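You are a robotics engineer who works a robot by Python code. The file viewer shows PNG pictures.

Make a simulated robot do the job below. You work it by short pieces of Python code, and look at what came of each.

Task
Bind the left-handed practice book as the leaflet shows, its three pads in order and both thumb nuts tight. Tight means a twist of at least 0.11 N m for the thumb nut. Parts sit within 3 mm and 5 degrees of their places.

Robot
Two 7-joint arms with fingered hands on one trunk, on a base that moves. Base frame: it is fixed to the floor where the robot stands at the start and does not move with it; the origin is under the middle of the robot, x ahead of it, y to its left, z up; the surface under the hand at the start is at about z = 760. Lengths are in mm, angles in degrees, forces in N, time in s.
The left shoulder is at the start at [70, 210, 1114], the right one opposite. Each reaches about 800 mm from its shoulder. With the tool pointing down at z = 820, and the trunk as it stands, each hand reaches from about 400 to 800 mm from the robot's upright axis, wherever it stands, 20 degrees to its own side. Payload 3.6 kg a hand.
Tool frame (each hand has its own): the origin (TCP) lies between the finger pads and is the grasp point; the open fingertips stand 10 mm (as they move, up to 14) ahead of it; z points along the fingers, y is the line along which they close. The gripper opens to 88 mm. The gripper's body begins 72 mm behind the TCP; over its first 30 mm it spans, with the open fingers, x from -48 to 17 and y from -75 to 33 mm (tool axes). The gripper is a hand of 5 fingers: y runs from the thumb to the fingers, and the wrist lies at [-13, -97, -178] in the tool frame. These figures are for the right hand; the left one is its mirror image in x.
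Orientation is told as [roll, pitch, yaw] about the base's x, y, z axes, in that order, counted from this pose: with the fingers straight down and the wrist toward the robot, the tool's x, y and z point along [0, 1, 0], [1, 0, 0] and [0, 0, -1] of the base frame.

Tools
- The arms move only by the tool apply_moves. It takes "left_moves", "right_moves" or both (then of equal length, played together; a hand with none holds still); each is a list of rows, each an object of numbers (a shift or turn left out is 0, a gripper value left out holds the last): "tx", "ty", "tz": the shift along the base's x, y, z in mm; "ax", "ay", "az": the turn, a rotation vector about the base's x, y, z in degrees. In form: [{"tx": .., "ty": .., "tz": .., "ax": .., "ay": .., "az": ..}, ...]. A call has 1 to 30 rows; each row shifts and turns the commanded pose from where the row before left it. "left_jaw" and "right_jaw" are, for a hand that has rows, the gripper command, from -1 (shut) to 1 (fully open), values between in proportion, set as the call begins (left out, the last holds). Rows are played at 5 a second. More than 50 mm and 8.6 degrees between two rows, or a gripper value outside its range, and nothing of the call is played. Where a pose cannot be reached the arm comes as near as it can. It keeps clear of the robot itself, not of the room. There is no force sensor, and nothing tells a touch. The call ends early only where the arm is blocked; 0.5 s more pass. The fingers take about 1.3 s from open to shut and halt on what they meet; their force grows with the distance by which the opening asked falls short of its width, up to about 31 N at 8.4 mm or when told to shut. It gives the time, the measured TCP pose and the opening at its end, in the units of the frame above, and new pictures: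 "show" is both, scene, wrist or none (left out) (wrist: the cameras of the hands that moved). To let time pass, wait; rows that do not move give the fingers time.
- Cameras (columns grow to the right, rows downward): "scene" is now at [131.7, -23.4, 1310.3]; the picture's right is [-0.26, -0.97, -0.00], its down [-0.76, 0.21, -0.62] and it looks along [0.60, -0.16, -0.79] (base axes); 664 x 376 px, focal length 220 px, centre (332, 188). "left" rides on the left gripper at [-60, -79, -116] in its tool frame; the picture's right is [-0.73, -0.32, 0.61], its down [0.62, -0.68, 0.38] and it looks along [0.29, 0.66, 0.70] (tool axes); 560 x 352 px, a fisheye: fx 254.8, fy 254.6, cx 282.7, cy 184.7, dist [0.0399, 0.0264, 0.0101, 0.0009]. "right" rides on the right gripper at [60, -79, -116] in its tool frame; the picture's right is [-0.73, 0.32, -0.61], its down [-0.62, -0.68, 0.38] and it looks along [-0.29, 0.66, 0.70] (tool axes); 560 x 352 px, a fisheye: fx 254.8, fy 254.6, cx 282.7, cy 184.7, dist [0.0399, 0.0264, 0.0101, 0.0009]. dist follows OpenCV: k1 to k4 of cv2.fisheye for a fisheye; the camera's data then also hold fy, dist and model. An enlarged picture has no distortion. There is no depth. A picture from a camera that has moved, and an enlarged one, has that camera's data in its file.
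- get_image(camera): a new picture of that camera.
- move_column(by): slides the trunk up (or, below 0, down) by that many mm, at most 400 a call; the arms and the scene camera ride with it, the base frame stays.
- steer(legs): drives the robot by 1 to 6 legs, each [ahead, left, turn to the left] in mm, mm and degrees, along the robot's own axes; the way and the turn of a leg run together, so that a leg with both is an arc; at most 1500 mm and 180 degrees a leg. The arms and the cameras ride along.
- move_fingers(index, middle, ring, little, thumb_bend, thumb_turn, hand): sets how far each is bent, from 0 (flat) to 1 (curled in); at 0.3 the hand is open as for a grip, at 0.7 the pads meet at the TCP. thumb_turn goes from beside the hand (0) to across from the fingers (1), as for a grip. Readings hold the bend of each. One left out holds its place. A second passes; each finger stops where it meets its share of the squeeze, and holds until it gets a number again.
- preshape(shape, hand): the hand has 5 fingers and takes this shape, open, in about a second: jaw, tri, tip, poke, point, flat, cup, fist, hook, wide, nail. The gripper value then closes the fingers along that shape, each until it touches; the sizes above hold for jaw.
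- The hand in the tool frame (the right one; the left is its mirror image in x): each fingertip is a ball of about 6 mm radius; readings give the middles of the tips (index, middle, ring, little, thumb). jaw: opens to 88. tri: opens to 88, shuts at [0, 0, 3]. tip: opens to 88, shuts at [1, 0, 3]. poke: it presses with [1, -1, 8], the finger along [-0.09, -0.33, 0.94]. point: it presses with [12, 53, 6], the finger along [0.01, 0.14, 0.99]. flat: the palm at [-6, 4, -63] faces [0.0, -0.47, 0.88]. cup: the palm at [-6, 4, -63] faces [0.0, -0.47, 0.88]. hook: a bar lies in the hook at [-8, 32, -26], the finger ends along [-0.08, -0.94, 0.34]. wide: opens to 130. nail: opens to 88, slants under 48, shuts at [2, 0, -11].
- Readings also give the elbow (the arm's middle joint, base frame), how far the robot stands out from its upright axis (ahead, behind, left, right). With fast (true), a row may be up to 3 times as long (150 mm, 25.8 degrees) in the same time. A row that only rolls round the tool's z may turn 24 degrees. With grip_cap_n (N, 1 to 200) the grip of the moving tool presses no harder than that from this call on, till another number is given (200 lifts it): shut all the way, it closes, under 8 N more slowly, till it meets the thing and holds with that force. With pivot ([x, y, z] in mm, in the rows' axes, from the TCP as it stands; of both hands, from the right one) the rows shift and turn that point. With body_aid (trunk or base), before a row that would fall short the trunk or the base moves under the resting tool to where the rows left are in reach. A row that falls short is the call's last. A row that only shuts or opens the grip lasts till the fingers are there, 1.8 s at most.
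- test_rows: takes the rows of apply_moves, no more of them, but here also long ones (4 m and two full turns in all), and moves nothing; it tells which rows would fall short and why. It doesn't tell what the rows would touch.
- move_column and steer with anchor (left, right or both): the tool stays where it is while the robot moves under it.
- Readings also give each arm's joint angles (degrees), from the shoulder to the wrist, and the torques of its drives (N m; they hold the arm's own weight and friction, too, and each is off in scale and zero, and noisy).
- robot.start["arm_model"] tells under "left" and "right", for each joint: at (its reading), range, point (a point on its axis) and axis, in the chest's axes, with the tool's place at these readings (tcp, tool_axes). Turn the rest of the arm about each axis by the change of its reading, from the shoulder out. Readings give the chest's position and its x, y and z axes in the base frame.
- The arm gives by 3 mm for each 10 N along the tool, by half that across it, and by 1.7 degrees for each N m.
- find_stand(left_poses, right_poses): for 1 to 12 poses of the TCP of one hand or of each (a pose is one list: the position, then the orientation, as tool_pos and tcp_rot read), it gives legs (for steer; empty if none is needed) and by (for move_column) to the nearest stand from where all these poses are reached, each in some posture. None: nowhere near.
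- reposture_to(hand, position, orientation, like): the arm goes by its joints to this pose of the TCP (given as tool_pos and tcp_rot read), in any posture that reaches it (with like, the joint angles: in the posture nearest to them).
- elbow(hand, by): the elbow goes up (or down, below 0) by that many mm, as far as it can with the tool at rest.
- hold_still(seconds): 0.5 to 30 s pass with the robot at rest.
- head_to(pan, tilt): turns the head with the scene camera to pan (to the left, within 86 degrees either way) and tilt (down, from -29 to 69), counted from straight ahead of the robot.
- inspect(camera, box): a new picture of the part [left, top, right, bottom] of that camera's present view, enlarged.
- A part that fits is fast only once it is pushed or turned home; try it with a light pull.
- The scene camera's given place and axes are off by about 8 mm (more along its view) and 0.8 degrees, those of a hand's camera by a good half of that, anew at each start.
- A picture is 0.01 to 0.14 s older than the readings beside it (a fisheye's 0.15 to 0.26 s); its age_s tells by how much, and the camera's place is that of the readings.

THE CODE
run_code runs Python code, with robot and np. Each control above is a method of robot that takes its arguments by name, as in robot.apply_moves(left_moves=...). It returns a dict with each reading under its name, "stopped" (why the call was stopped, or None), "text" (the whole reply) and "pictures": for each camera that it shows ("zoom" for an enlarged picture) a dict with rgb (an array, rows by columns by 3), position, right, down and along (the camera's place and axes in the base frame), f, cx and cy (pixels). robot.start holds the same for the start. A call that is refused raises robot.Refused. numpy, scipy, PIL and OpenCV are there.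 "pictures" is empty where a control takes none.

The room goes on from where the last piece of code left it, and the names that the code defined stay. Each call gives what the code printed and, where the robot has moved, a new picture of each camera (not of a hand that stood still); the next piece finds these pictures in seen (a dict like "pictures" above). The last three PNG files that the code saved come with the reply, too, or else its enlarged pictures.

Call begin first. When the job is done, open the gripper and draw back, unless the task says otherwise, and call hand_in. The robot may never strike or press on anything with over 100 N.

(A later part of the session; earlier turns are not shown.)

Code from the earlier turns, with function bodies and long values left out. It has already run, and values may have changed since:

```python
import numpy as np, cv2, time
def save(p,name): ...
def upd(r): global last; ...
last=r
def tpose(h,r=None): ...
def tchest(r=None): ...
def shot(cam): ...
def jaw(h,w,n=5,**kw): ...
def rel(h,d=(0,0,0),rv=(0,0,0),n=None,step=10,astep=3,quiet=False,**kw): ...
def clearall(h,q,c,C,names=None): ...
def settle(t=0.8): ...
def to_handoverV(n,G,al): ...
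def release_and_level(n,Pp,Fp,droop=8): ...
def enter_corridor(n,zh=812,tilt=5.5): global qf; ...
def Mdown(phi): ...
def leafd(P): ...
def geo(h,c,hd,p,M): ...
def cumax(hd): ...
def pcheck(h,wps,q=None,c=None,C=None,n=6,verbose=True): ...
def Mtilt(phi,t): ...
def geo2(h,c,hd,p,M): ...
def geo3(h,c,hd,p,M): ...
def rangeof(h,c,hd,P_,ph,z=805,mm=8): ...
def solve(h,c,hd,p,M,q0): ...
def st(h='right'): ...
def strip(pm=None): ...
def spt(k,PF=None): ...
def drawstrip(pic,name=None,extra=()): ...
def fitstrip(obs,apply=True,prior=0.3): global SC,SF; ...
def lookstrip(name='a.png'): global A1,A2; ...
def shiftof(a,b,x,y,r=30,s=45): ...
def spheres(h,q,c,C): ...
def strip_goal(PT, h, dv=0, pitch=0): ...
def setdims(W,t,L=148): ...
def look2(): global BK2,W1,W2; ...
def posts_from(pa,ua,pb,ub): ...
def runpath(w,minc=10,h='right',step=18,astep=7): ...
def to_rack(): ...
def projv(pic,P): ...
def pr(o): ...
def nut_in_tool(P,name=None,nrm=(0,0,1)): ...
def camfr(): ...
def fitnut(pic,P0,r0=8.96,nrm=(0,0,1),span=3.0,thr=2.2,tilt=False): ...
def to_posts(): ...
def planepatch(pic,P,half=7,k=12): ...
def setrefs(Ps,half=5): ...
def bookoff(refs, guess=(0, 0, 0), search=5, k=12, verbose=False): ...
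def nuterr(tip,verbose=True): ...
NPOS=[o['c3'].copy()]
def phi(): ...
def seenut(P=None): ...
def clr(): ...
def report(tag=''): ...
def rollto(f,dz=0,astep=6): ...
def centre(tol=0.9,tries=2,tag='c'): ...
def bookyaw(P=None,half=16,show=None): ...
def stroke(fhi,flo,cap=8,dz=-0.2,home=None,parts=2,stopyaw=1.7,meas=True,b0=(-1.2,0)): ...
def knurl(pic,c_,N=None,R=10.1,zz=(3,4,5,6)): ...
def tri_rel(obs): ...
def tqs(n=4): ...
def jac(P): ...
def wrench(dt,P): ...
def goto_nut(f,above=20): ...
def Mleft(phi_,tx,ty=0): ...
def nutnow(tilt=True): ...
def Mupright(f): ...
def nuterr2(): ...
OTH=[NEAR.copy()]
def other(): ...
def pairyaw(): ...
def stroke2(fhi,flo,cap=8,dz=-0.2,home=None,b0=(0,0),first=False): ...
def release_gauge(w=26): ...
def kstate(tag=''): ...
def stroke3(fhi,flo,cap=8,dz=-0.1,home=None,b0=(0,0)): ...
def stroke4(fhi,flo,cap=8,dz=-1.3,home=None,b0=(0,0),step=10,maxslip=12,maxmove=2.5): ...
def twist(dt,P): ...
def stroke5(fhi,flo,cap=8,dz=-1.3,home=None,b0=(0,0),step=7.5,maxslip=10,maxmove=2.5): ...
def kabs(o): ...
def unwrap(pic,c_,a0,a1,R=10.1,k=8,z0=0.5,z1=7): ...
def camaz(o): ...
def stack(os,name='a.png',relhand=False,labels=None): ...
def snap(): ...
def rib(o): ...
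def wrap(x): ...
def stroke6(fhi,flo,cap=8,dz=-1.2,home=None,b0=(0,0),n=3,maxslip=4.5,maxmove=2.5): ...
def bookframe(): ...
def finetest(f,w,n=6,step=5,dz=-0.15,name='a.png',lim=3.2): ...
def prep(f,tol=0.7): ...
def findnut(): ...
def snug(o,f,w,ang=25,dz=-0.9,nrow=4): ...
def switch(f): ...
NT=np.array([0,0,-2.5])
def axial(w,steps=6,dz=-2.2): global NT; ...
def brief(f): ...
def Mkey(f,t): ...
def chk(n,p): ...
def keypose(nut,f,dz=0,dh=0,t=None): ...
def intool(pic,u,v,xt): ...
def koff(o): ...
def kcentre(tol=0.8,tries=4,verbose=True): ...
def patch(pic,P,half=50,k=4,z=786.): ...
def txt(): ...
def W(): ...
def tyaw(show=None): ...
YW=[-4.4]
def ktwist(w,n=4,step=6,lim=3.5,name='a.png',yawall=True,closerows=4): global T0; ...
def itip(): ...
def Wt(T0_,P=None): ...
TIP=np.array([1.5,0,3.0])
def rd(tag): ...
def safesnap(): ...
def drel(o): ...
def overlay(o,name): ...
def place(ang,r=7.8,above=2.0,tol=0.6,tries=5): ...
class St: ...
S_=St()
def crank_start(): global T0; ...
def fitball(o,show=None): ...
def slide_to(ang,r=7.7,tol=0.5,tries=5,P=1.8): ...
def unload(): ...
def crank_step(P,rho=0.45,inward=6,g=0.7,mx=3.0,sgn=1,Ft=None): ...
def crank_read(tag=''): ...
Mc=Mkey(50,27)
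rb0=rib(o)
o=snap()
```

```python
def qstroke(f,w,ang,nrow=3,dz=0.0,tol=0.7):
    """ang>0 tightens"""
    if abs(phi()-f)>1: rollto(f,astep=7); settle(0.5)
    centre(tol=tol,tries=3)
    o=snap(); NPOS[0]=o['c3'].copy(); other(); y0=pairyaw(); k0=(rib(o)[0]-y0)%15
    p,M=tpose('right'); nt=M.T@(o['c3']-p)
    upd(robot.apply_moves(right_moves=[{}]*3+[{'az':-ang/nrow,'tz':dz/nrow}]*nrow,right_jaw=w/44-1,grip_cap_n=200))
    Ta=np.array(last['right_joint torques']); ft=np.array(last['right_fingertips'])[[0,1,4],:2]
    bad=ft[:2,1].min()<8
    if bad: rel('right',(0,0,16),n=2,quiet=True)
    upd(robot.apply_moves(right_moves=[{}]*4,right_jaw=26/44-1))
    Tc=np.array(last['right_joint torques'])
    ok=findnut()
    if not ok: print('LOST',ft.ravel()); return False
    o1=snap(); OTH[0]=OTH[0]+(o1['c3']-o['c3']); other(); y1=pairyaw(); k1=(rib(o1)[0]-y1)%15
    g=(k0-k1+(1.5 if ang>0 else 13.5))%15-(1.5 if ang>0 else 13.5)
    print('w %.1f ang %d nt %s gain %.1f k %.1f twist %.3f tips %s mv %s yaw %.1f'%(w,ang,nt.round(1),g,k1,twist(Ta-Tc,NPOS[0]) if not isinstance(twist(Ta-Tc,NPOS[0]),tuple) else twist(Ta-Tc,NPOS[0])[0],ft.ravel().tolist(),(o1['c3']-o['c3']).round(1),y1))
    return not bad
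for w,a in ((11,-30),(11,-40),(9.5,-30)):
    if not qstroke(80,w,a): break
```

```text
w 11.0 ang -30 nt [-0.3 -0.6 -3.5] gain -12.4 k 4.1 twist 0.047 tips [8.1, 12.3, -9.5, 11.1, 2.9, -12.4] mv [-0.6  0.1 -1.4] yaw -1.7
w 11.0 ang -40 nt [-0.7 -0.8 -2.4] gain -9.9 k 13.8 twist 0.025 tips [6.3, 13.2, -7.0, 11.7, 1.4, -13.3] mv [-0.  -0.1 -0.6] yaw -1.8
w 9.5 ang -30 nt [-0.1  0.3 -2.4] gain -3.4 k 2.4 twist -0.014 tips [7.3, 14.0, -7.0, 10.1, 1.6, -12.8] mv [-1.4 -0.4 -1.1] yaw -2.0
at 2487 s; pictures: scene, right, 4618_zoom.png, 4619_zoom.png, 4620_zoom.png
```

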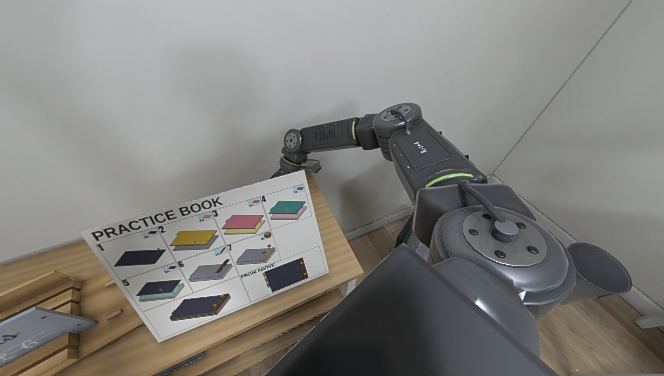

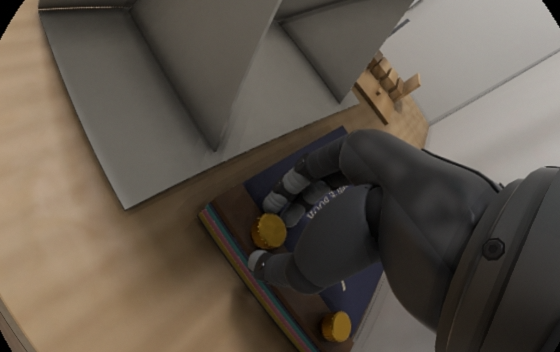

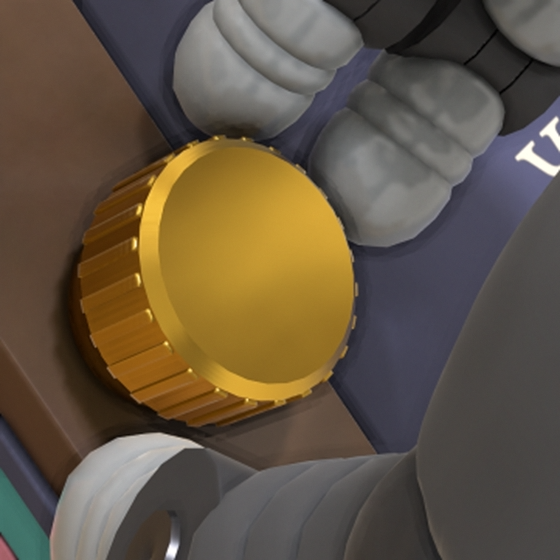

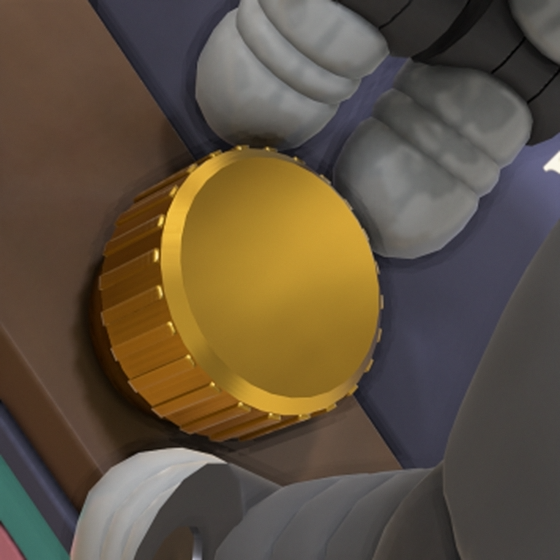

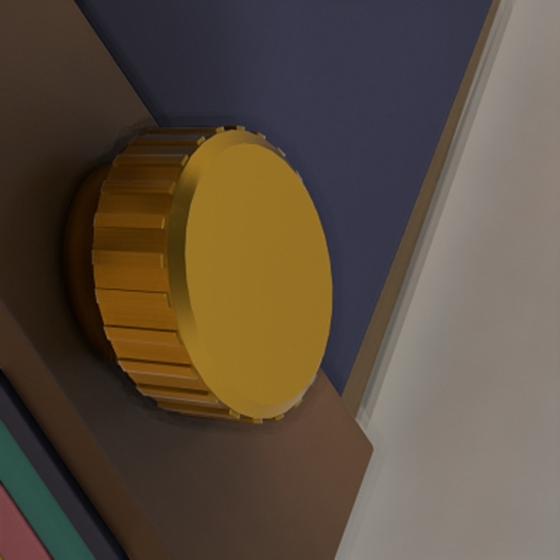

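```python
def to_poke(nut,f=48,t=22):
    global Mc
    rel('right',(0,0,30),n=4,quiet=True)
    Mc=Mkey(f,t)
    runpath([(np.array([650,-555,850]),Mkey(70,10)),(np.array([650,-555,848]),Mc)],minc=20,step=10,astep=6)
    upd(robot.preshape(shape='poke',hand='right'))
    upd(robot.move_fingers(thumb_bend=0.12,thumb_turn=1.0,hand='right'))
    runpath([(nut+[3,-6,18]-Mc@TIP,Mc)],minc=15,step=8,astep=3); settle(0.5)
YW[0]=pairyaw()
to_poke(NPOS[0])
S_.wrap=11.5
o=place(285,r=7.6,above=1.5,tol=0.7,tries=4)
print(clearall('right',np.array(last['right_joint angles']),*tchest()), tyaw(), rib(o))
crank_start()
fitball(S_.o,'a.png')
```

```text
right T [ 651.38 -554.73  848.1 ] z [-0.28  0.25 -0.93] y [ 0.67  0.74 -0.  ] w 26.1 q [84.2, 54.7, -112.7, 80.0, 133.4, -32.1, -28.9] elb [ 429. -829. 1143.] chest [  51. -477. 1176.] (38, 'leaf', 'cam')
right T [ 624.87 -545.29  828.2 ] z [-0.28  0.25 -0.93] y [ 0.67  0.74 -0.  ] w 49.7 q [83.2, 55.9, -115.0, 86.0, 129.8, -26.2, -25.5] elb [ 426. -833. 1141.] chest [  51. -477. 1176.] (22, 'leaf', 'cam')
place [ 1.7 -6.6  6. ] 65
place [ 1.6 -7.7  7.5] 67
{'leaf': (28, 'cam'), 'pads': (499, 'fing'), 'wall': (87, 'hand'), 'lwall': (900, 'fing')} -1.9 (np.float64(0.42217024206872744), np.float64(8.586260095137986))
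 r 8.2 a 277 F [-1.3 -0.4 -2.5] rho 0.54 T -0.011 nut -0.1 (sig 9 n 61) mv [-0.2 -0.7 -0.8] [1.3, 1.7, 3.0]
at 2503 s; pictures: scene, right, a.png
```

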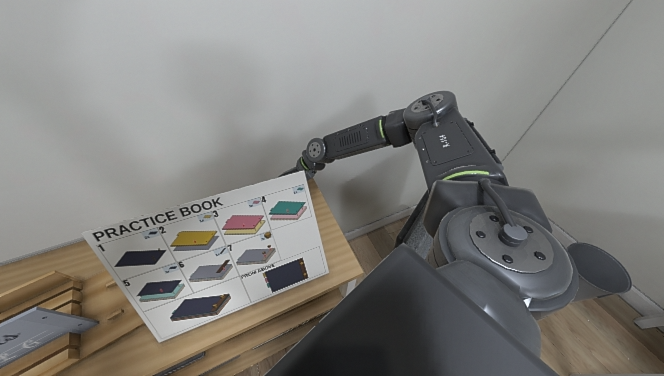

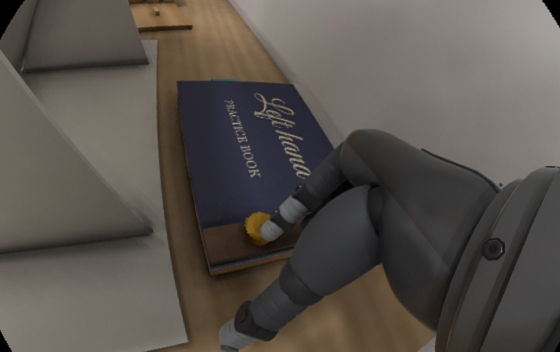

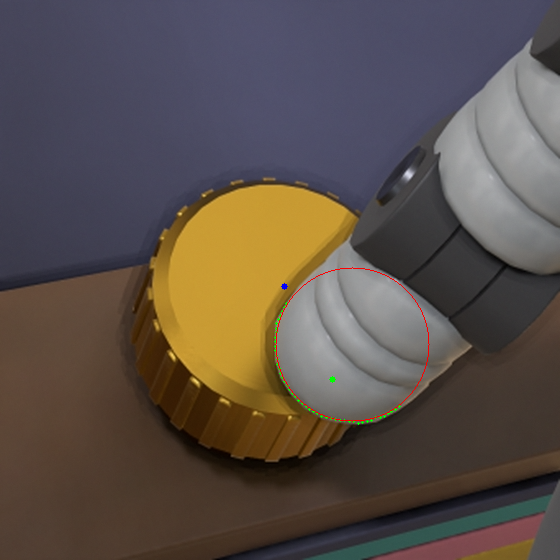

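```python
def guard():
    ft=last['right_fingertips'][0]
    return (not S_.ok) or np.hypot(*S_.d[:2])>9.2 or ft[1]<-11 or ft[1]>9 or ft[2]<-4 or np.linalg.norm(S_.F)>52
for P_ in (6,9,12,15,18,21,24,27,30,33):
    F,T=crank_step(P_,rho=0.45,inward=3,g=0.8)
    if guard() or S_.tot<-4: break
fitball(S_.o,'a.png')
```

```text
P*6 r 8.3 a 276 F [-1.6 -1.4 -4.3] rho 0.49 T -0.015 nut -0.1 (sig 9 n 62) mv [-0.2 -0.7 -0.8] [1.3, 1.7, 3.0] 
P*9 r 8.3 a 276 F [-1.8 -1.1 -8.1] rho 0.26 T -0.016 nut -0.1 (sig 9 n 61) mv [ 0.6 -0.5 -0.2] [2.8, 1.5, 2.7] 
P*12 r 8.2 a 275 F [ -5.1  -0.5 -12. ] rho 0.43 T -0.042 nut -0.3 (sig 9 n 61) mv [ 0.4 -0.5 -0.5] [2.8, 1.5, 2.7] 
P*15 r 8.2 a 275 F [ -5.5  -0.1 -14.3] rho 0.38 T -0.045 nut -0.4 (sig 9 n 57) mv [ 0.4 -0.5  0.2] [2.1, -0.1, 3.1] 
P*18 r 8.3 a 274 F [ -8.4   1.3 -14.6] rho 0.58 T -0.069 nut -0.8 (sig 8 n 64) mv [-0.3 -0.1 -0.7] [2.7, 1.6, 2.1] 
P*21 r 8.3 a 274 F [ -7.7  -1.1 -20.2] rho 0.39 T -0.065 nut -1.1 (sig 9 n 63) mv [-0.2  0.5 -0.5] [2.7, -0.2, 2.6] 
P*24 r 8.3 a 273 F [ -9.2  -0.8 -24.4] rho 0.38 T -0.077 nut -1.2 (sig 9 n 62) mv [-0.7 -1.1 -0.4] [1.1, -0.3, 2.0] 
P*27 r 8.4 a 271 F [-10.9  -0.2 -24.8] rho 0.44 T -0.092 nut -2.7 (sig 9 n 61) mv [-0.8 -0.5 -1.1] [1.1, -0.3, 2.0] 
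P*30 r 8.5 a 270 F [-11.3  -0.7 -28.9] rho 0.39 T -0.097 nut -3.7 (sig 9 n 59) mv [-2.  -0.6 -0.5] [1.1, -0.3, 2.0] 
P*33 r 8.6 a 267 F [-12.6   0.1 -31. ] rho 0.41 T -0.109 nut -6.1 (sig 9 n 57) mv [-1.7 -0.9  0.1] [1.2, -1.7, 1.6]
at 2513 s; pictures: scene, a.png
```

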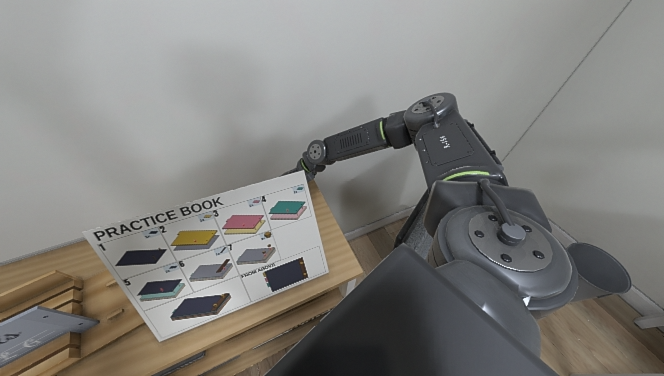

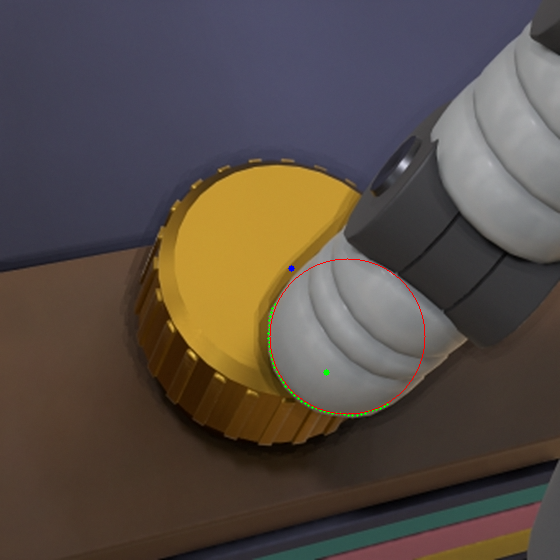

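```python
for P_,Ft in ((24,11.5),(20,10.3),(19,10),(18,9.6),(17,9.2),(16,8.8)):
    F,T=crank_step(P_,Ft=Ft,inward=3,g=0.9)
    if guard() or NPOS[0][0]<612: break
print(tyaw())
fitball(S_.o,'a.png')
```

```text
P*24 r 8.5 a 266 F [-11.1   2.3 -24.8] rho 0.46 T -0.096 nut -7.6 (sig 9 n 61) mv [-3.3  0.2 -0.8] [1.2, -2.2, 1.6] 
P*20 r 8.5 a 266 F [-10.4   1.7 -21.4] rho 0.49 T -0.089 nut -7.6 (sig 9 n 59) mv [-2.9  0.4 -0.4] [2.2, -0.8, 2.5] 
P*19 r 8.5 a 266 F [ -8.2   1.5 -18. ] rho 0.46 T -0.071 nut -7.9 (sig 9 n 61) mv [-4.6 -0.9 -0.1] [1.8, -0.3, 1.9] 
P*18 r 8.5 a 265 F [ -8.8   1.8 -19.3] rho 0.46 T -0.076 nut -7.9 (sig 9 n 57) mv [-5.  -0.9  0.1] [2.3, -1.5, 1.9] 
P*17 r 8.5 a 266 F [ -7.1   1.2 -17.5] rho 0.41 T -0.061 nut -7.9 (sig 9 n 59) mv [-5.  -0.3  0.3] [1.9, -1.3, 1.7] 
P*16 r 8.6 a 265 F [ -7.    0.3 -15.6] rho 0.45 T -0.060 nut -8.0 (sig 9 n 56) mv [-4.7  0.6 -0. ] [1.6, 0.1, 3.3] 
-3.0
at 2519 s; pictures: scene, right, a.png
```

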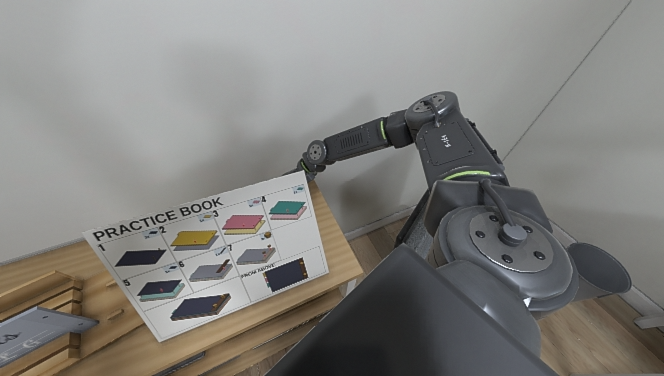

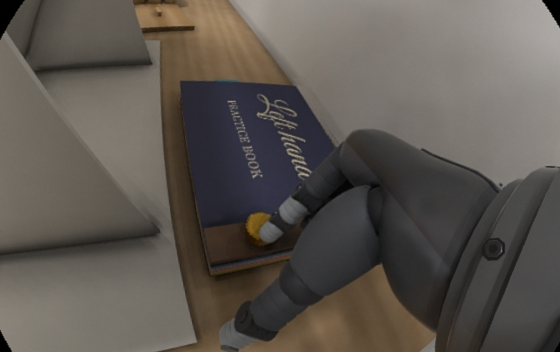

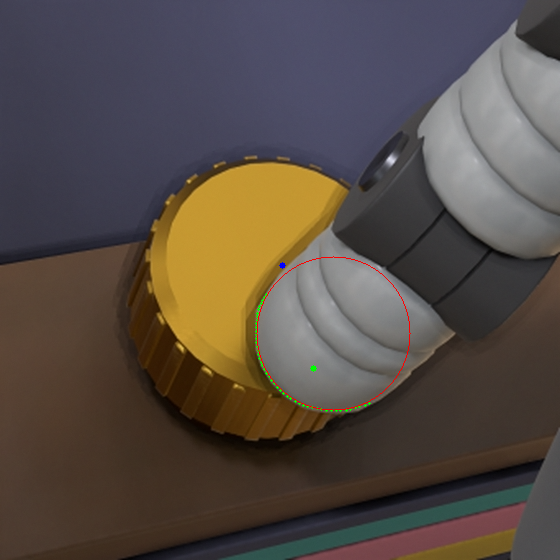

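```python
def crank_dir(P,rho,a,g=0.8,mx=3.0):
    ang=np.degrees(np.arctan2(S_.d[1],S_.d[0]))%360
    return crank_step(P,rho=rho,inward=ang-90-a,g=g,mx=mx)
for P_ in (23,28,32,34,36,38,40):
    F,T=crank_dir(P_,0.43,176)
    if guard() or NPOS[0][0]<608 or S_.tot<-32: break
print(tyaw())
fitball(S_.o,'a.png')
```

```text
P*23 r 8.6 a 265 F [ -7.3  -0.7 -20.9] rho 0.35 T -0.062 nut -8.2 (sig 9 n 56) mv [-5.4  0.9  0.3] [1.9, 0.2, 2.1] 
P*28 r 8.6 a 264 F [-10.9   0.7 -24.9] rho 0.44 T -0.094 nut -9.2 (sig 9 n 59) mv [-5.4 -0.1 -0.1] [1.7, -0.7, 1.3] 
P*32 r 8.7 a 262 F [-11.2  -0.9 -31.2] rho 0.36 T -0.096 nut -10.3 (sig 9 n 57) mv [-6.5  0.5 -0.3] [2.0, -2.5, 2.0] 
P*34 r 9.1 a 255 F [-13.    0.9 -31.2] rho 0.42 T -0.116 nut -17.3 (sig 9 n 55) mv [-6.4  0.5 -0.3] [2.0, -2.5, 2.0] 
P*36 r 9.2 a 248 F [-13.8  -0.6 -35.2] rho 0.39 T -0.115 nut -24.1 (sig 8 n 47) mv [-7.4 -0.4 -0.7] [2.9, -4.2, 1.3] 
P*38 r 9.3 a 245 F [-14.4   0.2 -35.9] rho 0.40 T -0.122 nut -27.2 (sig 8 n 45) mv [-8.4 -0.8 -0.6] [3.0, -4.5, 1.1] 
-3.8
at 2526 s; pictures: scene, right, a.png
```

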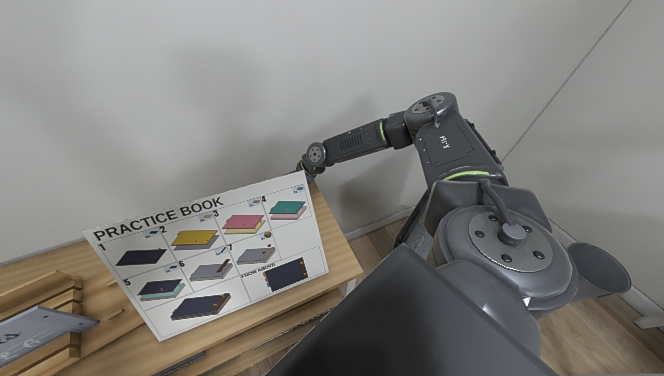

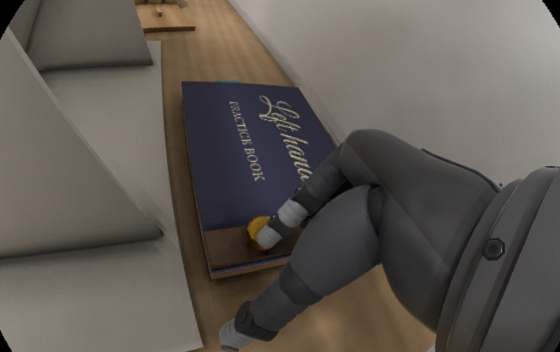

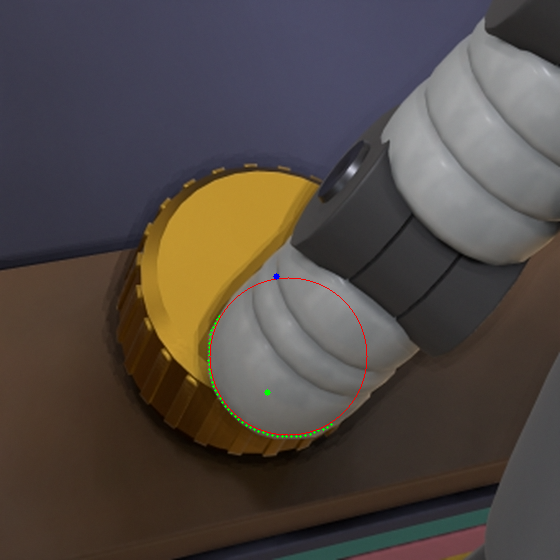

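```python
unload()
rel('right',(12,-2,6),n=2,quiet=True); settle(0.5)
o=snap(); NPOS[0]=o['c3'].copy(); y_=tyaw(); print(o['c3'].round(1),rib(o),y_,'k',(rib(o)[0]-y_)%15)
def to_tri(f=100,shape='tri'):
    yw=np.radians(YW[0]); OTH[0]=NPOS[0]+80*np.array([np.cos(yw),np.sin(yw),0])
    rel('right',(8,-4,20),n=3,quiet=True)
    runpath([(np.array([645,-552,848]),Mkey(70,12)),(np.array([630,-548,846]),Mdown(f))],minc=20,step=10,astep=6)
    upd(robot.preshape(shape=shape,hand='right')); jaw('right',32,n=5)
    goto_nut(f,above=20)
    centre(tol=0.7,tries=3)
to_tri()
print(NPOS,other(),pairyaw())
```

```text
unloaded [-0.1 -0.2  0.1  0.   0.   0. ] [2.1, 1.5, 3.0]
[ 609.7 -538.2  808.4] (np.float64(3.8585305359431588), np.float64(8.41642953441921)) -3.9 k 7.758530535943159
right T [ 630.81 -549.15  846.5 ] z [-0.  0. -1.] y [-0.17  0.98  0.  ] w 49.5 q [82.2, 49.9, -106.1, 76.6, 129.7, -52.0, -77.3] elb [ 442. -807. 1137.] chest [  53. -476. 1175.] (61, 'leaf', 'cam')
right width 30.5 [[6.8, 22.3, 4.0], [-6.8, 22.7, 3.4], [-21.2, -6.8, -45.8], [-31.2, -7.6, -52.1], [0.1, -21.7, 2.5]]
right T [ 607.84 -539.07  825.3 ] z [-0.  0. -1.] y [-0.17  0.98  0.  ] w 30.5 q [80.2, 50.6, -107.0, 81.4, 127.2, -47.1, -74.8] elb [ 439. -809. 1132.] chest [  53. -476. 1175.] (48, 'leaf', 'cam')
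[array([ 610.  , -537.26,  808.54])] True -3.9
at 2548 s; pictures: scene, right, 4785_zoom.png, 4789_zoom.png, 4793_zoom.png
```

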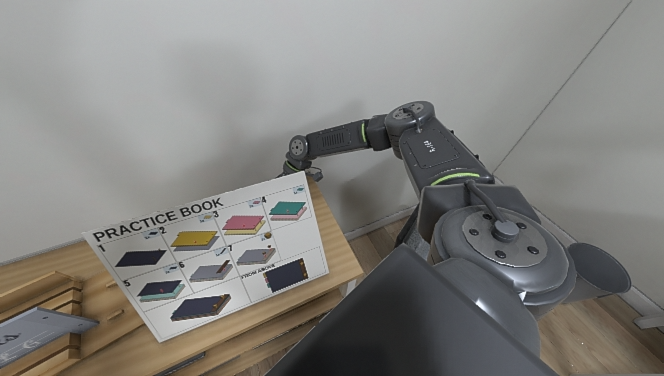

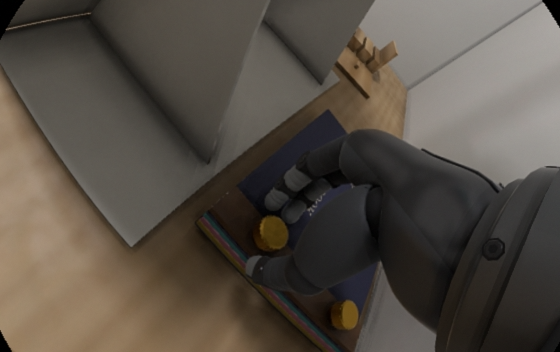

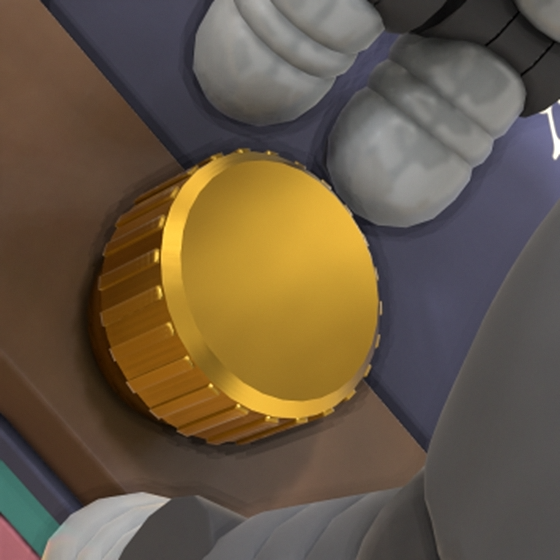

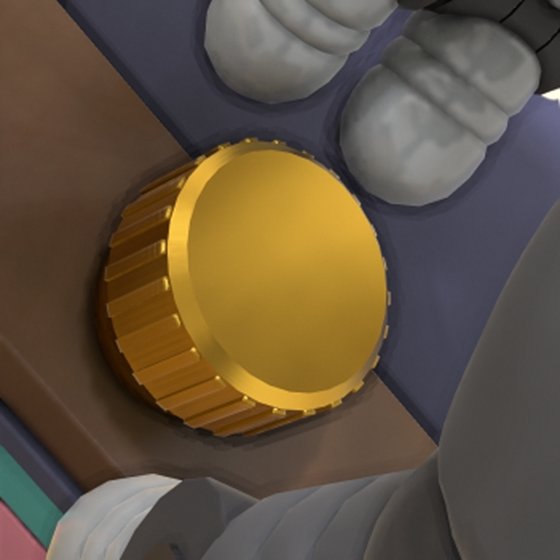

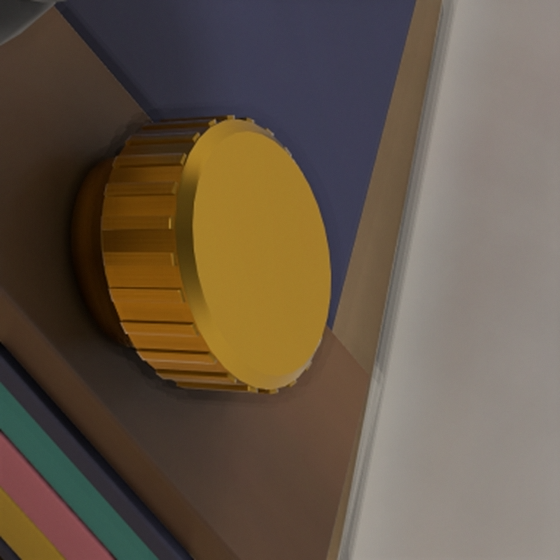

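```python
def slide(du,dv,w=12):
    jaw('right',w,n=4,grip_cap_n=200)
    n=int(np.ceil(np.hypot(du,dv)/2.5))
    rel('right',(du,dv,0),n=n,quiet=True)
    jaw('right',28,n=4); settle(0.5)
    p,M=tpose('right'); old=NPOS[0].copy(); NPOS[0]=p+np.array([0,0,2.5])-1.2*np.array([du,dv,0])/np.hypot(du,dv)
    ok=findnut(); OTH[0]=OTH[0]+NPOS[0]-old+np.array([0,0.22*du*np.sign(OTH[0][0]-old[0]),0]); ok2=other()
    print('slid',ok,ok2,NPOS[0].round(1),OTH[0].round(1),pairyaw()); YW[0]=pairyaw()
slide(18,0)
NT=np.array([0,0,-1.3]); centre(tol=0.7,tries=3); NT=np.array([0,0,-2.5])
T0=tqs(2).mean(0)
jaw('right',11,n=4)
def rd2(tag):
    F=wrench(np.array(last['right_joint torques'])-T0,NPOS[0])[0]
    print(tag,'t %.1f'%last['time'],'z %.1f'%tpose('right')[0][2],'F',F[:3].round(1),np.array(last['right_fingertips'])[[0,1,4]].ravel().tolist())
rd2('closed')
rel('right',(0,0,-4),n=1,quiet=True); rd2('pushed')
for t_ in (0.5,1,2):
    settle(t_); rd2('wait')
rel('right',(0,0,2.5),n=1,quiet=True); jaw('right',27,n=4); print(findnut())
```

```text
right width 13.0 [[9.4, 13.2, 4.5], [-7.1, 11.3, 4.5], [-20.7, -5.3, -52.9], [-30.5, -5.3, -57.3], [-0.2, -13.5, 1.4]]
right width 27.5 [[7.7, 20.7, 3.2], [-7.4, 19.7, 2.8], [-20.9, -6.1, -45.8], [-29.6, -7.0, -51.5], [0.5, -21.0, 2.4]]
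slid False True [ 627.9 -536.   808.2] [ 701.6 -539.6  808.1] -2.8
right width 14.4 [[7.7, 11.9, 2.1], [-7.4, 13.1, 2.9], [-20.6, -4.2, -53.1], [-30.9, -4.3, -58.5], [-1.2, -13.3, 2.0]]
closed t 2560.2 z 806.3 F [0.5 0.2 0.3] [7.7, 11.9, 2.1, -7.4, 13.1, 2.9, -1.2, -13.3, 2.0]
pushed t 2561.1 z 805.7 F [ 1.3 -0.1 -4. ] [7.0, 11.1, 3.5, -8.0, 13.3, 2.9, -0.1, -12.8, 1.7]
wait t 2561.6 z 805.6 F [ 1.3 -0.1 -4.1] [7.0, 11.1, 3.5, -8.0, 13.3, 2.9, -0.1, -12.8, 1.7]
wait t 2562.6 z 805.7 F [ 1.2  0.  -4.3] [7.0, 11.1, 3.5, -7.2, 13.1, 2.6, -1.7, -13.3, 1.9]
wait t 2564.6 z 805.6 F [ 0.5 -0.1 -3.9] [7.6, 11.0, 2.6, -7.2, 13.1, 2.6, 0.5, -12.9, 1.9]
right width 27.6 [[6.1, 19.6, 3.4], [-6.8, 19.9, 2.5], [-20.6, -4.7, -47.1], [-31.5, -6.4, -53.2], [-0.2, -20.4, 1.8]]
True
at 2567 s; pictures: scene, right, 4806_zoom.png, 4810_zoom.png, 4821_zoom.png
```

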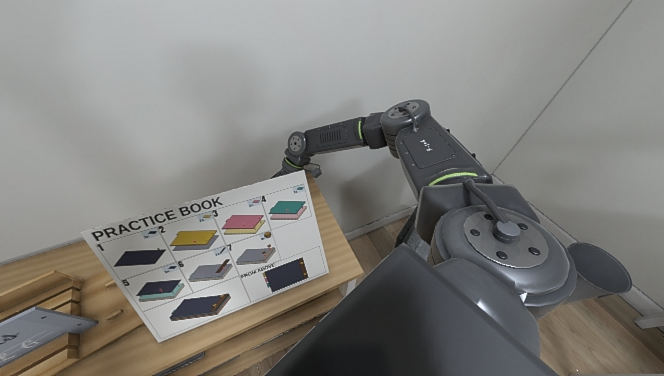

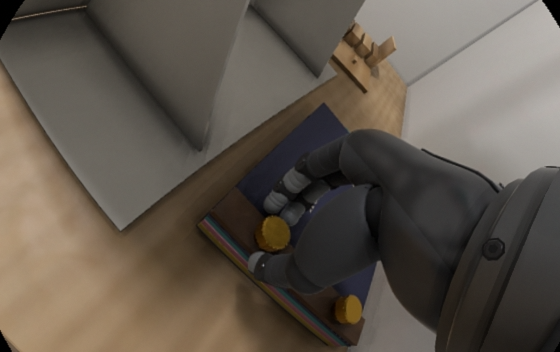

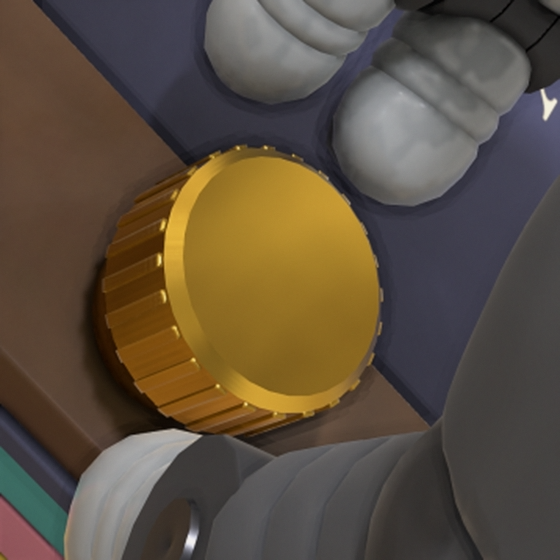

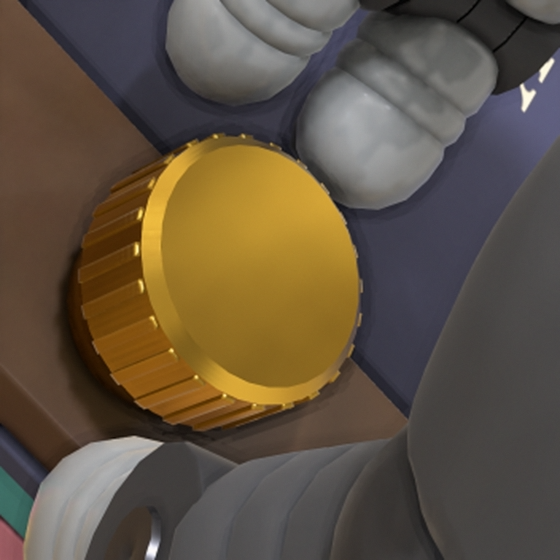

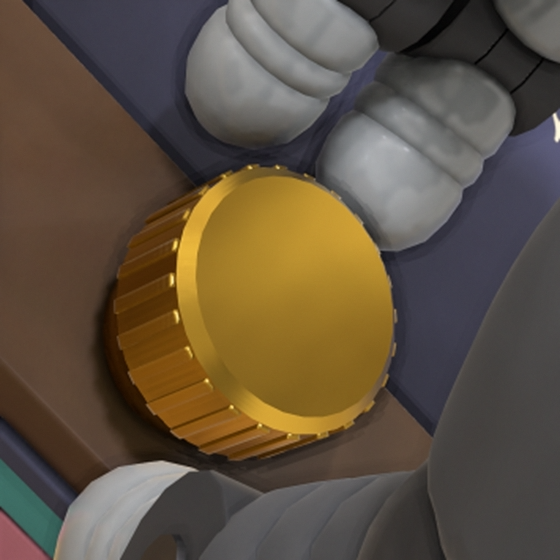

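```python
NEARN=NPOS[0].copy()
rel('right',(0,0,28),n=4,quiet=True)
upd(robot.preshape(shape='jaw',hand='right')); print(last['right_fingertips'],last['right_bend'])
def mf(**k):
    upd(robot.move_fingers(hand='right',**k)); return last['right_fingertips']
print(mf(index=0.4,middle=0.55,ring=1.0,little=1.0,thumb_bend=0.55,thumb_turn=1.0),last['right_bend'])
for b in (0.62,0.66,0.70):
    print(b,mf(middle=b,thumb_bend=b),last['right_bend'],last['right_grip_width'])
print(mf(middle=0.62,thumb_bend=0.62,thumb_turn=0.93),last['right_bend'])
print(mf(middle=0.56,thumb_bend=0.56,thumb_turn=1.0),last['right_bend'])
save(shot('right'),'r.png')
```

```text
[[5.3, 48.3, 2.5], [-8.6, 48.6, 4.1], [-23.5, 42.4, 1.7], [-37.5, 40.7, -12.3], [-0.3, -49.7, 1.4]] [0.31, 0.31, 0.37, 0.4, 0.34, 0.97]
[[5.5, 39.7, 2.9], [-8.5, 22.8, 2.9], [-20.5, -12.9, -19.0], [-28.7, -10.1, -17.3], [0.5, -23.2, 2.6]] [0.4, 0.55, 0.81, 0.78, 0.56, 1.0]
0.62 [[5.5, 39.7, 2.9], [-9.6, 15.0, 2.7], [-19.4, -13.5, -48.1], [-27.0, -16.4, -39.4], [-0.4, -16.2, 2.6]] [0.4, 0.62, 0.97, 0.9, 0.63, 1.0] 39.8
0.66 [[5.5, 39.7, 2.9], [-8.8, 10.6, 3.6], [-21.7, -7.7, -53.1], [-30.4, -8.7, -55.6], [0.0, -11.5, 3.1]] [0.4, 0.66, 1.0, 0.99, 0.67, 1.0] 35.6
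0.7 [[5.5, 39.7, 2.9], [-8.8, 6.0, 3.4], [-21.7, -7.7, -53.1], [-30.7, -8.9, -56.1], [-1.3, -7.4, 3.3]] [0.4, 0.7, 1.0, 1.0, 0.73, 1.0] 30.7
[[5.5, 39.7, 2.9], [-8.5, 15.3, 3.0], [-21.7, -7.7, -53.1], [-30.7, -8.9, -56.1], [7.1, -15.7, 3.0]] [0.4, 0.62, 1.0, 1.0, 0.59, 0.96]
[[5.5, 39.7, 2.9], [-9.0, 21.9, 4.3], [-21.7, -7.7, -53.1], [-30.7, -8.9, -56.1], [0.6, -21.1, 3.1]] [0.4, 0.56, 1.0, 1.0, 0.57, 1.0]
at 2576 s; pictures: scene, right, r.png
```

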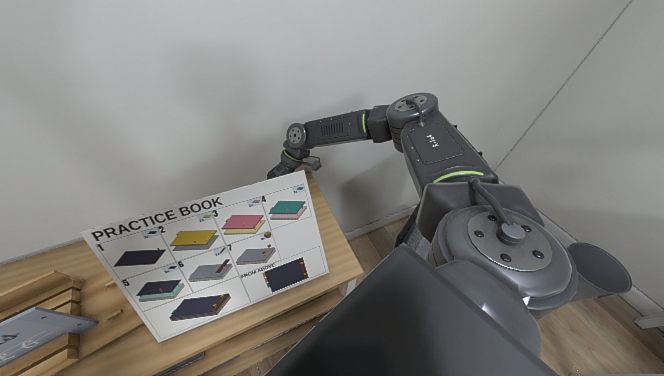

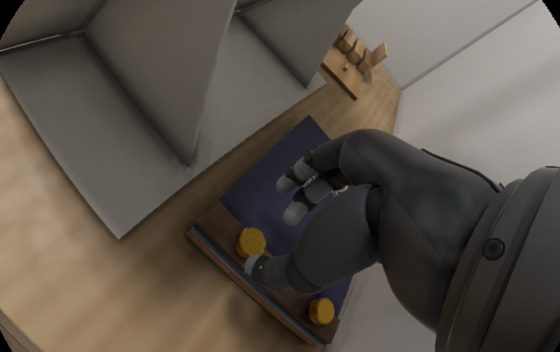

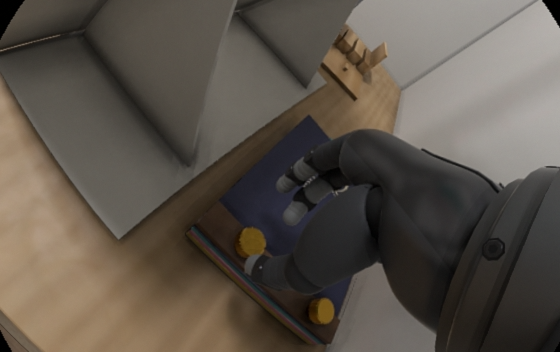

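```python
NT=np.array([-4.5,-0.3,-2.5])
print(findnut(),NPOS)
goto_nut(105,above=14)
centre(tol=0.6,tries=4)
def kphase(o): 
    return (rib(o)[0]-YW[0])%15
def state(tag):
    o=snap(); p,M=tpose('right'); ft=np.array(last['right_fingertips'])[[1,4]]
    F=wrench(np.array(last['right_joint torques'])-T0,NPOS[0])[0]
    print(tag,'phi %.1f'%o['f'],'nt',(M.T@(o['c3']-p)).round(1),'nut',o['c3'].round(1),'rib %.1f (%.0f)'%rib(o),'tips',ft.ravel().tolist(),'F',F[:3].round(1),'n',o['n'])
    return o
T0=tqs(2).mean(0)
other(); YW[0]=pairyaw(); print(YW)
o=state('open')
mf(middle=0.645,thumb_bend=0.645); o=state('0.645')
mf(middle=0.66,thumb_bend=0.66); o=state('0.66')
save(o['pic'],'z.png')
```

```text
True [array([ 622.45, -538.55,  808.06])]
right T [ 618.43 -539.49  818.5 ] z [ 0.  0. -1.] y [-0.26  0.97  0.  ] w 46.4 q [78.5, 47.7, -104.7, 75.1, 129.1, -52.6, -81.9] elb [ 446. -798. 1118.] chest [  51. -477. 1173.] (51, 'table', 'fing')
[-1.2]
open phi 105.0 nt [-4.9 -0.3 -2. ] nut [ 622.9 -538.1  807.9] rib 7.0 (9) tips [-9.0, 21.9, 4.3, 0.6, -21.1, 3.1] F [0.  0.  0.1] n 100
0.645 phi 105.1 nt [-5.4 -1.  -4. ] nut [ 622.3 -538.3  809. ] rib 6.9 (8) tips [-10.2, 12.9, 3.5, 1.5, -13.7, 0.7] F [ 0.3 -2.   1.1] n 74
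0.66 phi 105.0 nt [-3.7 -2.6 -2.1] nut [ 622.2 -539.3  808. ] rib 7.2 (7) tips [-8.0, 12.2, 4.8, -0.1, -14.8, 2.9] F [ 0.  -3.8 -1.6] n 64
at 2585 s; pictures: scene, right, z.png
```

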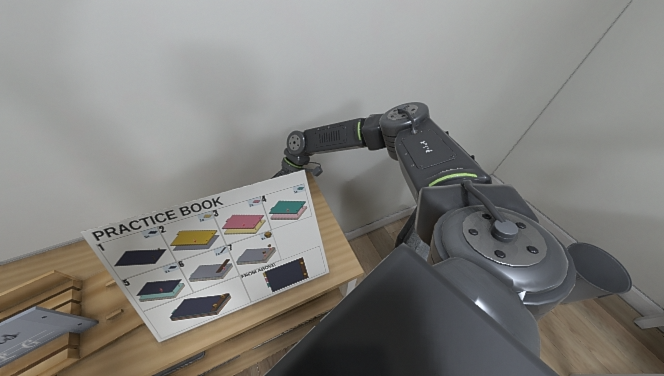

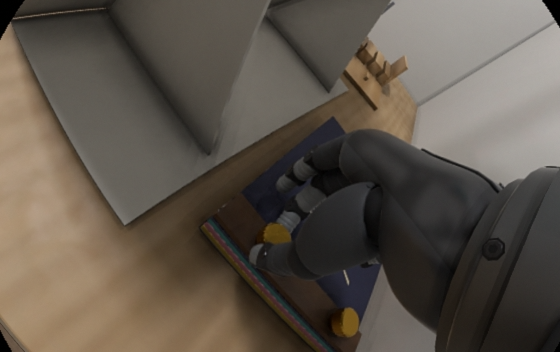

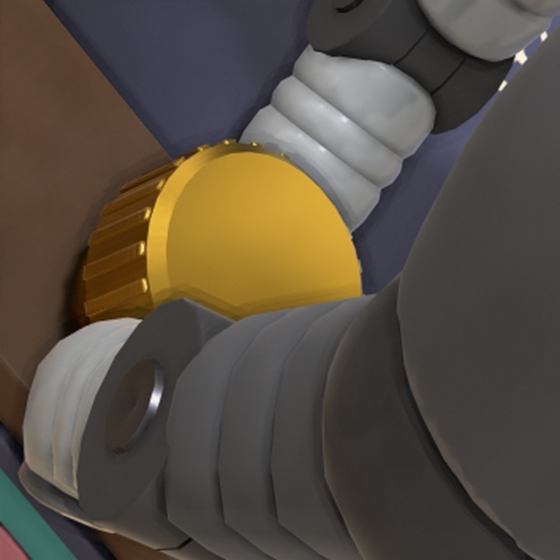

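```python
mf(thumb_bend=0.68,middle=0.66); o=state('t.68')
for i in range(5):
    rel('right',(0,0,-1.8),n=1,quiet=True); settle(0.5)
    o=state('down')
    p,M=tpose('right')
    if (M.T@(o['c3']-p))[2]<-5.0: break
save(o['pic'],'z.png')
```

```text
t.68 phi 105.1 nt [-4.6  0.1 -3.1] nut [ 622.6 -536.9  808.9] rib 6.2 (7) tips [-11.0, 12.5, 2.8, 0.7, -12.9, 3.5] F [ 0.1 -3.3  0.7] n 57
down phi 105.0 nt [-5.8  0.8 -4.4] nut [ 622.2 -537.1  808.8] rib 5.5 (5) tips [-10.6, 14.3, 3.1, 1.4, -10.1, 2.4] F [ 0.5  0.9 -1.3] n 60
down phi 105.0 nt [-5.1 -1.4 -4.9] nut [ 622.5 -538.   808.1] rib 6.5 (7) tips [-10.9, 12.2, 3.5, 0.7, -12.6, 4.0] F [ 1.  -2.3 -4.1] n 59
down phi 105.0 nt [-5.3 -1.2 -7. ] nut [ 623.3 -538.1  808.3] rib 6.2 (4) tips [-10.7, 12.1, 2.4, 0.7, -12.6, 4.0] F [ 1.8 -2.9 -5.7] n 56
at 2590 s; pictures: scene, right, z.png
```

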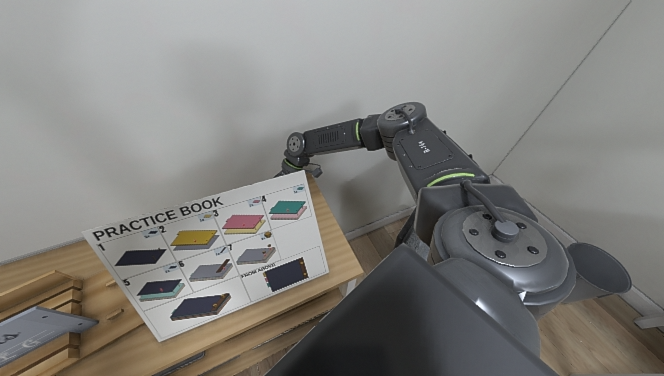

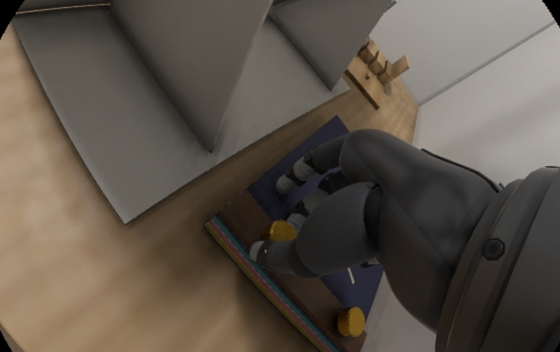

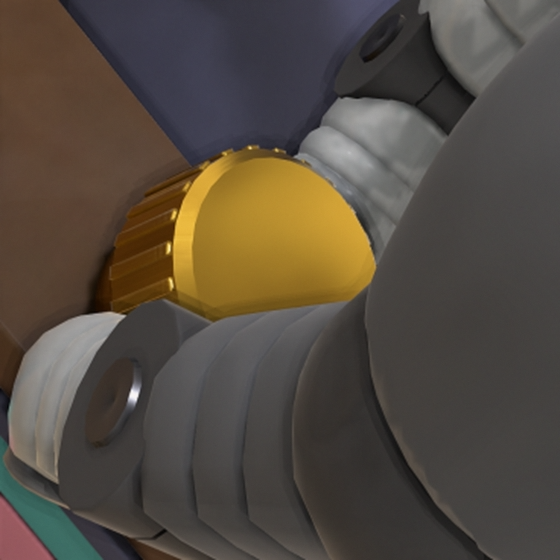

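```python
mf(middle=0.56,thumb_bend=0.54)
rel('right',(0,0,5),n=2,quiet=True); settle(0.5)
NT=np.array([-9,0,-2.5]); print(findnut()); centre(tol=0.7,tries=3)
def rd3(tag):
    F=wrench(np.array(last['right_joint torques'])-T0,NPOS[0])[0]; p,M=tpose('right'); Ft=M.T@F[:3]
    print(tag,'z %.1f'%p[2],'Ftool',Ft.round(1),last['right_fingertips'][1])
    return Ft
T0=tqs(2).mean(0)
for dz in (-1.5,-1.5,1.5,1.5,1.5,1.5,-1.5,-1.5):
    rel('right',(0,0,dz),n=1,quiet=True); rd3('free %+.1f'%dz)
mf(middle=0.625); rd3('touch')
mf(middle=0.64); rd3('touch')
for dz in (-1.5,-1.5,1.5,1.5,1.5,1.5,-1.5,-1.5,-1.5,-1.5):
    rel('right',(0,0,dz),n=1,quiet=True); rd3('rub %+.1f'%dz)
o=state('end'); save(o['pic'],'z.png')
```

```text
True
free -1.5 z 804.3 Ftool [-0.1  0.1  0.1] [-8.9, 22.4, 3.7]
free -1.5 z 802.5 Ftool [-0.2  0.   0. ] [-8.9, 22.4, 3.7]
free +1.5 z 805.2 Ftool [ 0.2 -0.4 -0.3] [-8.9, 22.4, 3.7]
free +1.5 z 806.7 Ftool [ 0.7 -0.6 -1.1] [-8.9, 22.4, 3.7]
free +1.5 z 808.0 Ftool [ 0.7 -0.4 -1.1] [-8.9, 22.4, 3.7]
free +1.5 z 808.7 Ftool [ 0.2 -0.1 -0. ] [-8.9, 22.4, 3.7]
free -1.5 z 809.1 Ftool [-0.3  0.1  0.2] [-8.9, 22.4, 3.7]
free -1.5 z 806.7 Ftool [-0.6  0.3  0.6] [-8.9, 22.4, 3.7]
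touch z 806.7 Ftool [-0.3 -2.   0. ] [-8.9, 14.5, 2.0]
touch z 805.4 Ftool [ 0.1 -0.1  0.2] [-8.9, 13.5, 3.3]
rub -1.5 z 805.2 Ftool [-0.1  0.1  0.1] [-8.4, 14.0, 3.1]
rub -1.5 z 803.0 Ftool [0.2 0.1 0.8] [-8.4, 14.0, 3.1]
rub +1.5 z 803.8 Ftool [ 0.7 -0.5 -1. ] [-8.4, 14.0, 3.1]
rub +1.5 z 805.3 Ftool [ 0.6 -0.6 -1.3] [-8.4, 14.0, 3.1]
rub +1.5 z 807.1 Ftool [ 0.2 -0.9 -1.2] [-8.4, 14.0, 3.1]
rub +1.5 z 808.9 Ftool [ 0.3 -0.2 -0.3] [-8.4, 14.0, 3.1]
rub -1.5 z 808.5 Ftool [-0.2  0.1  0.1] [-8.4, 14.0, 3.1]
rub -1.5 z 804.4 Ftool [0.2 0.1 0.7] [-8.4, 14.0, 3.1]
rub -1.5 z 804.6 Ftool [-0.3  0.1  0.6] [-8.4, 14.0, 3.1]
rub -1.5 z 801.4 Ftool [-0.7  0.3  0.7] [-8.4, 14.0, 3.1]
end phi 105.0 nt [-8.7 -6.3 -5.5] nut [ 626. -543.  807.] rib 7.7 (9) tips [-8.4, 14.0, 3.1, 1.4, -25.3, 3.3] F [ 0.6  0.4 -0.7] n 63
at 2607 s; pictures: scene, right, z.png
```

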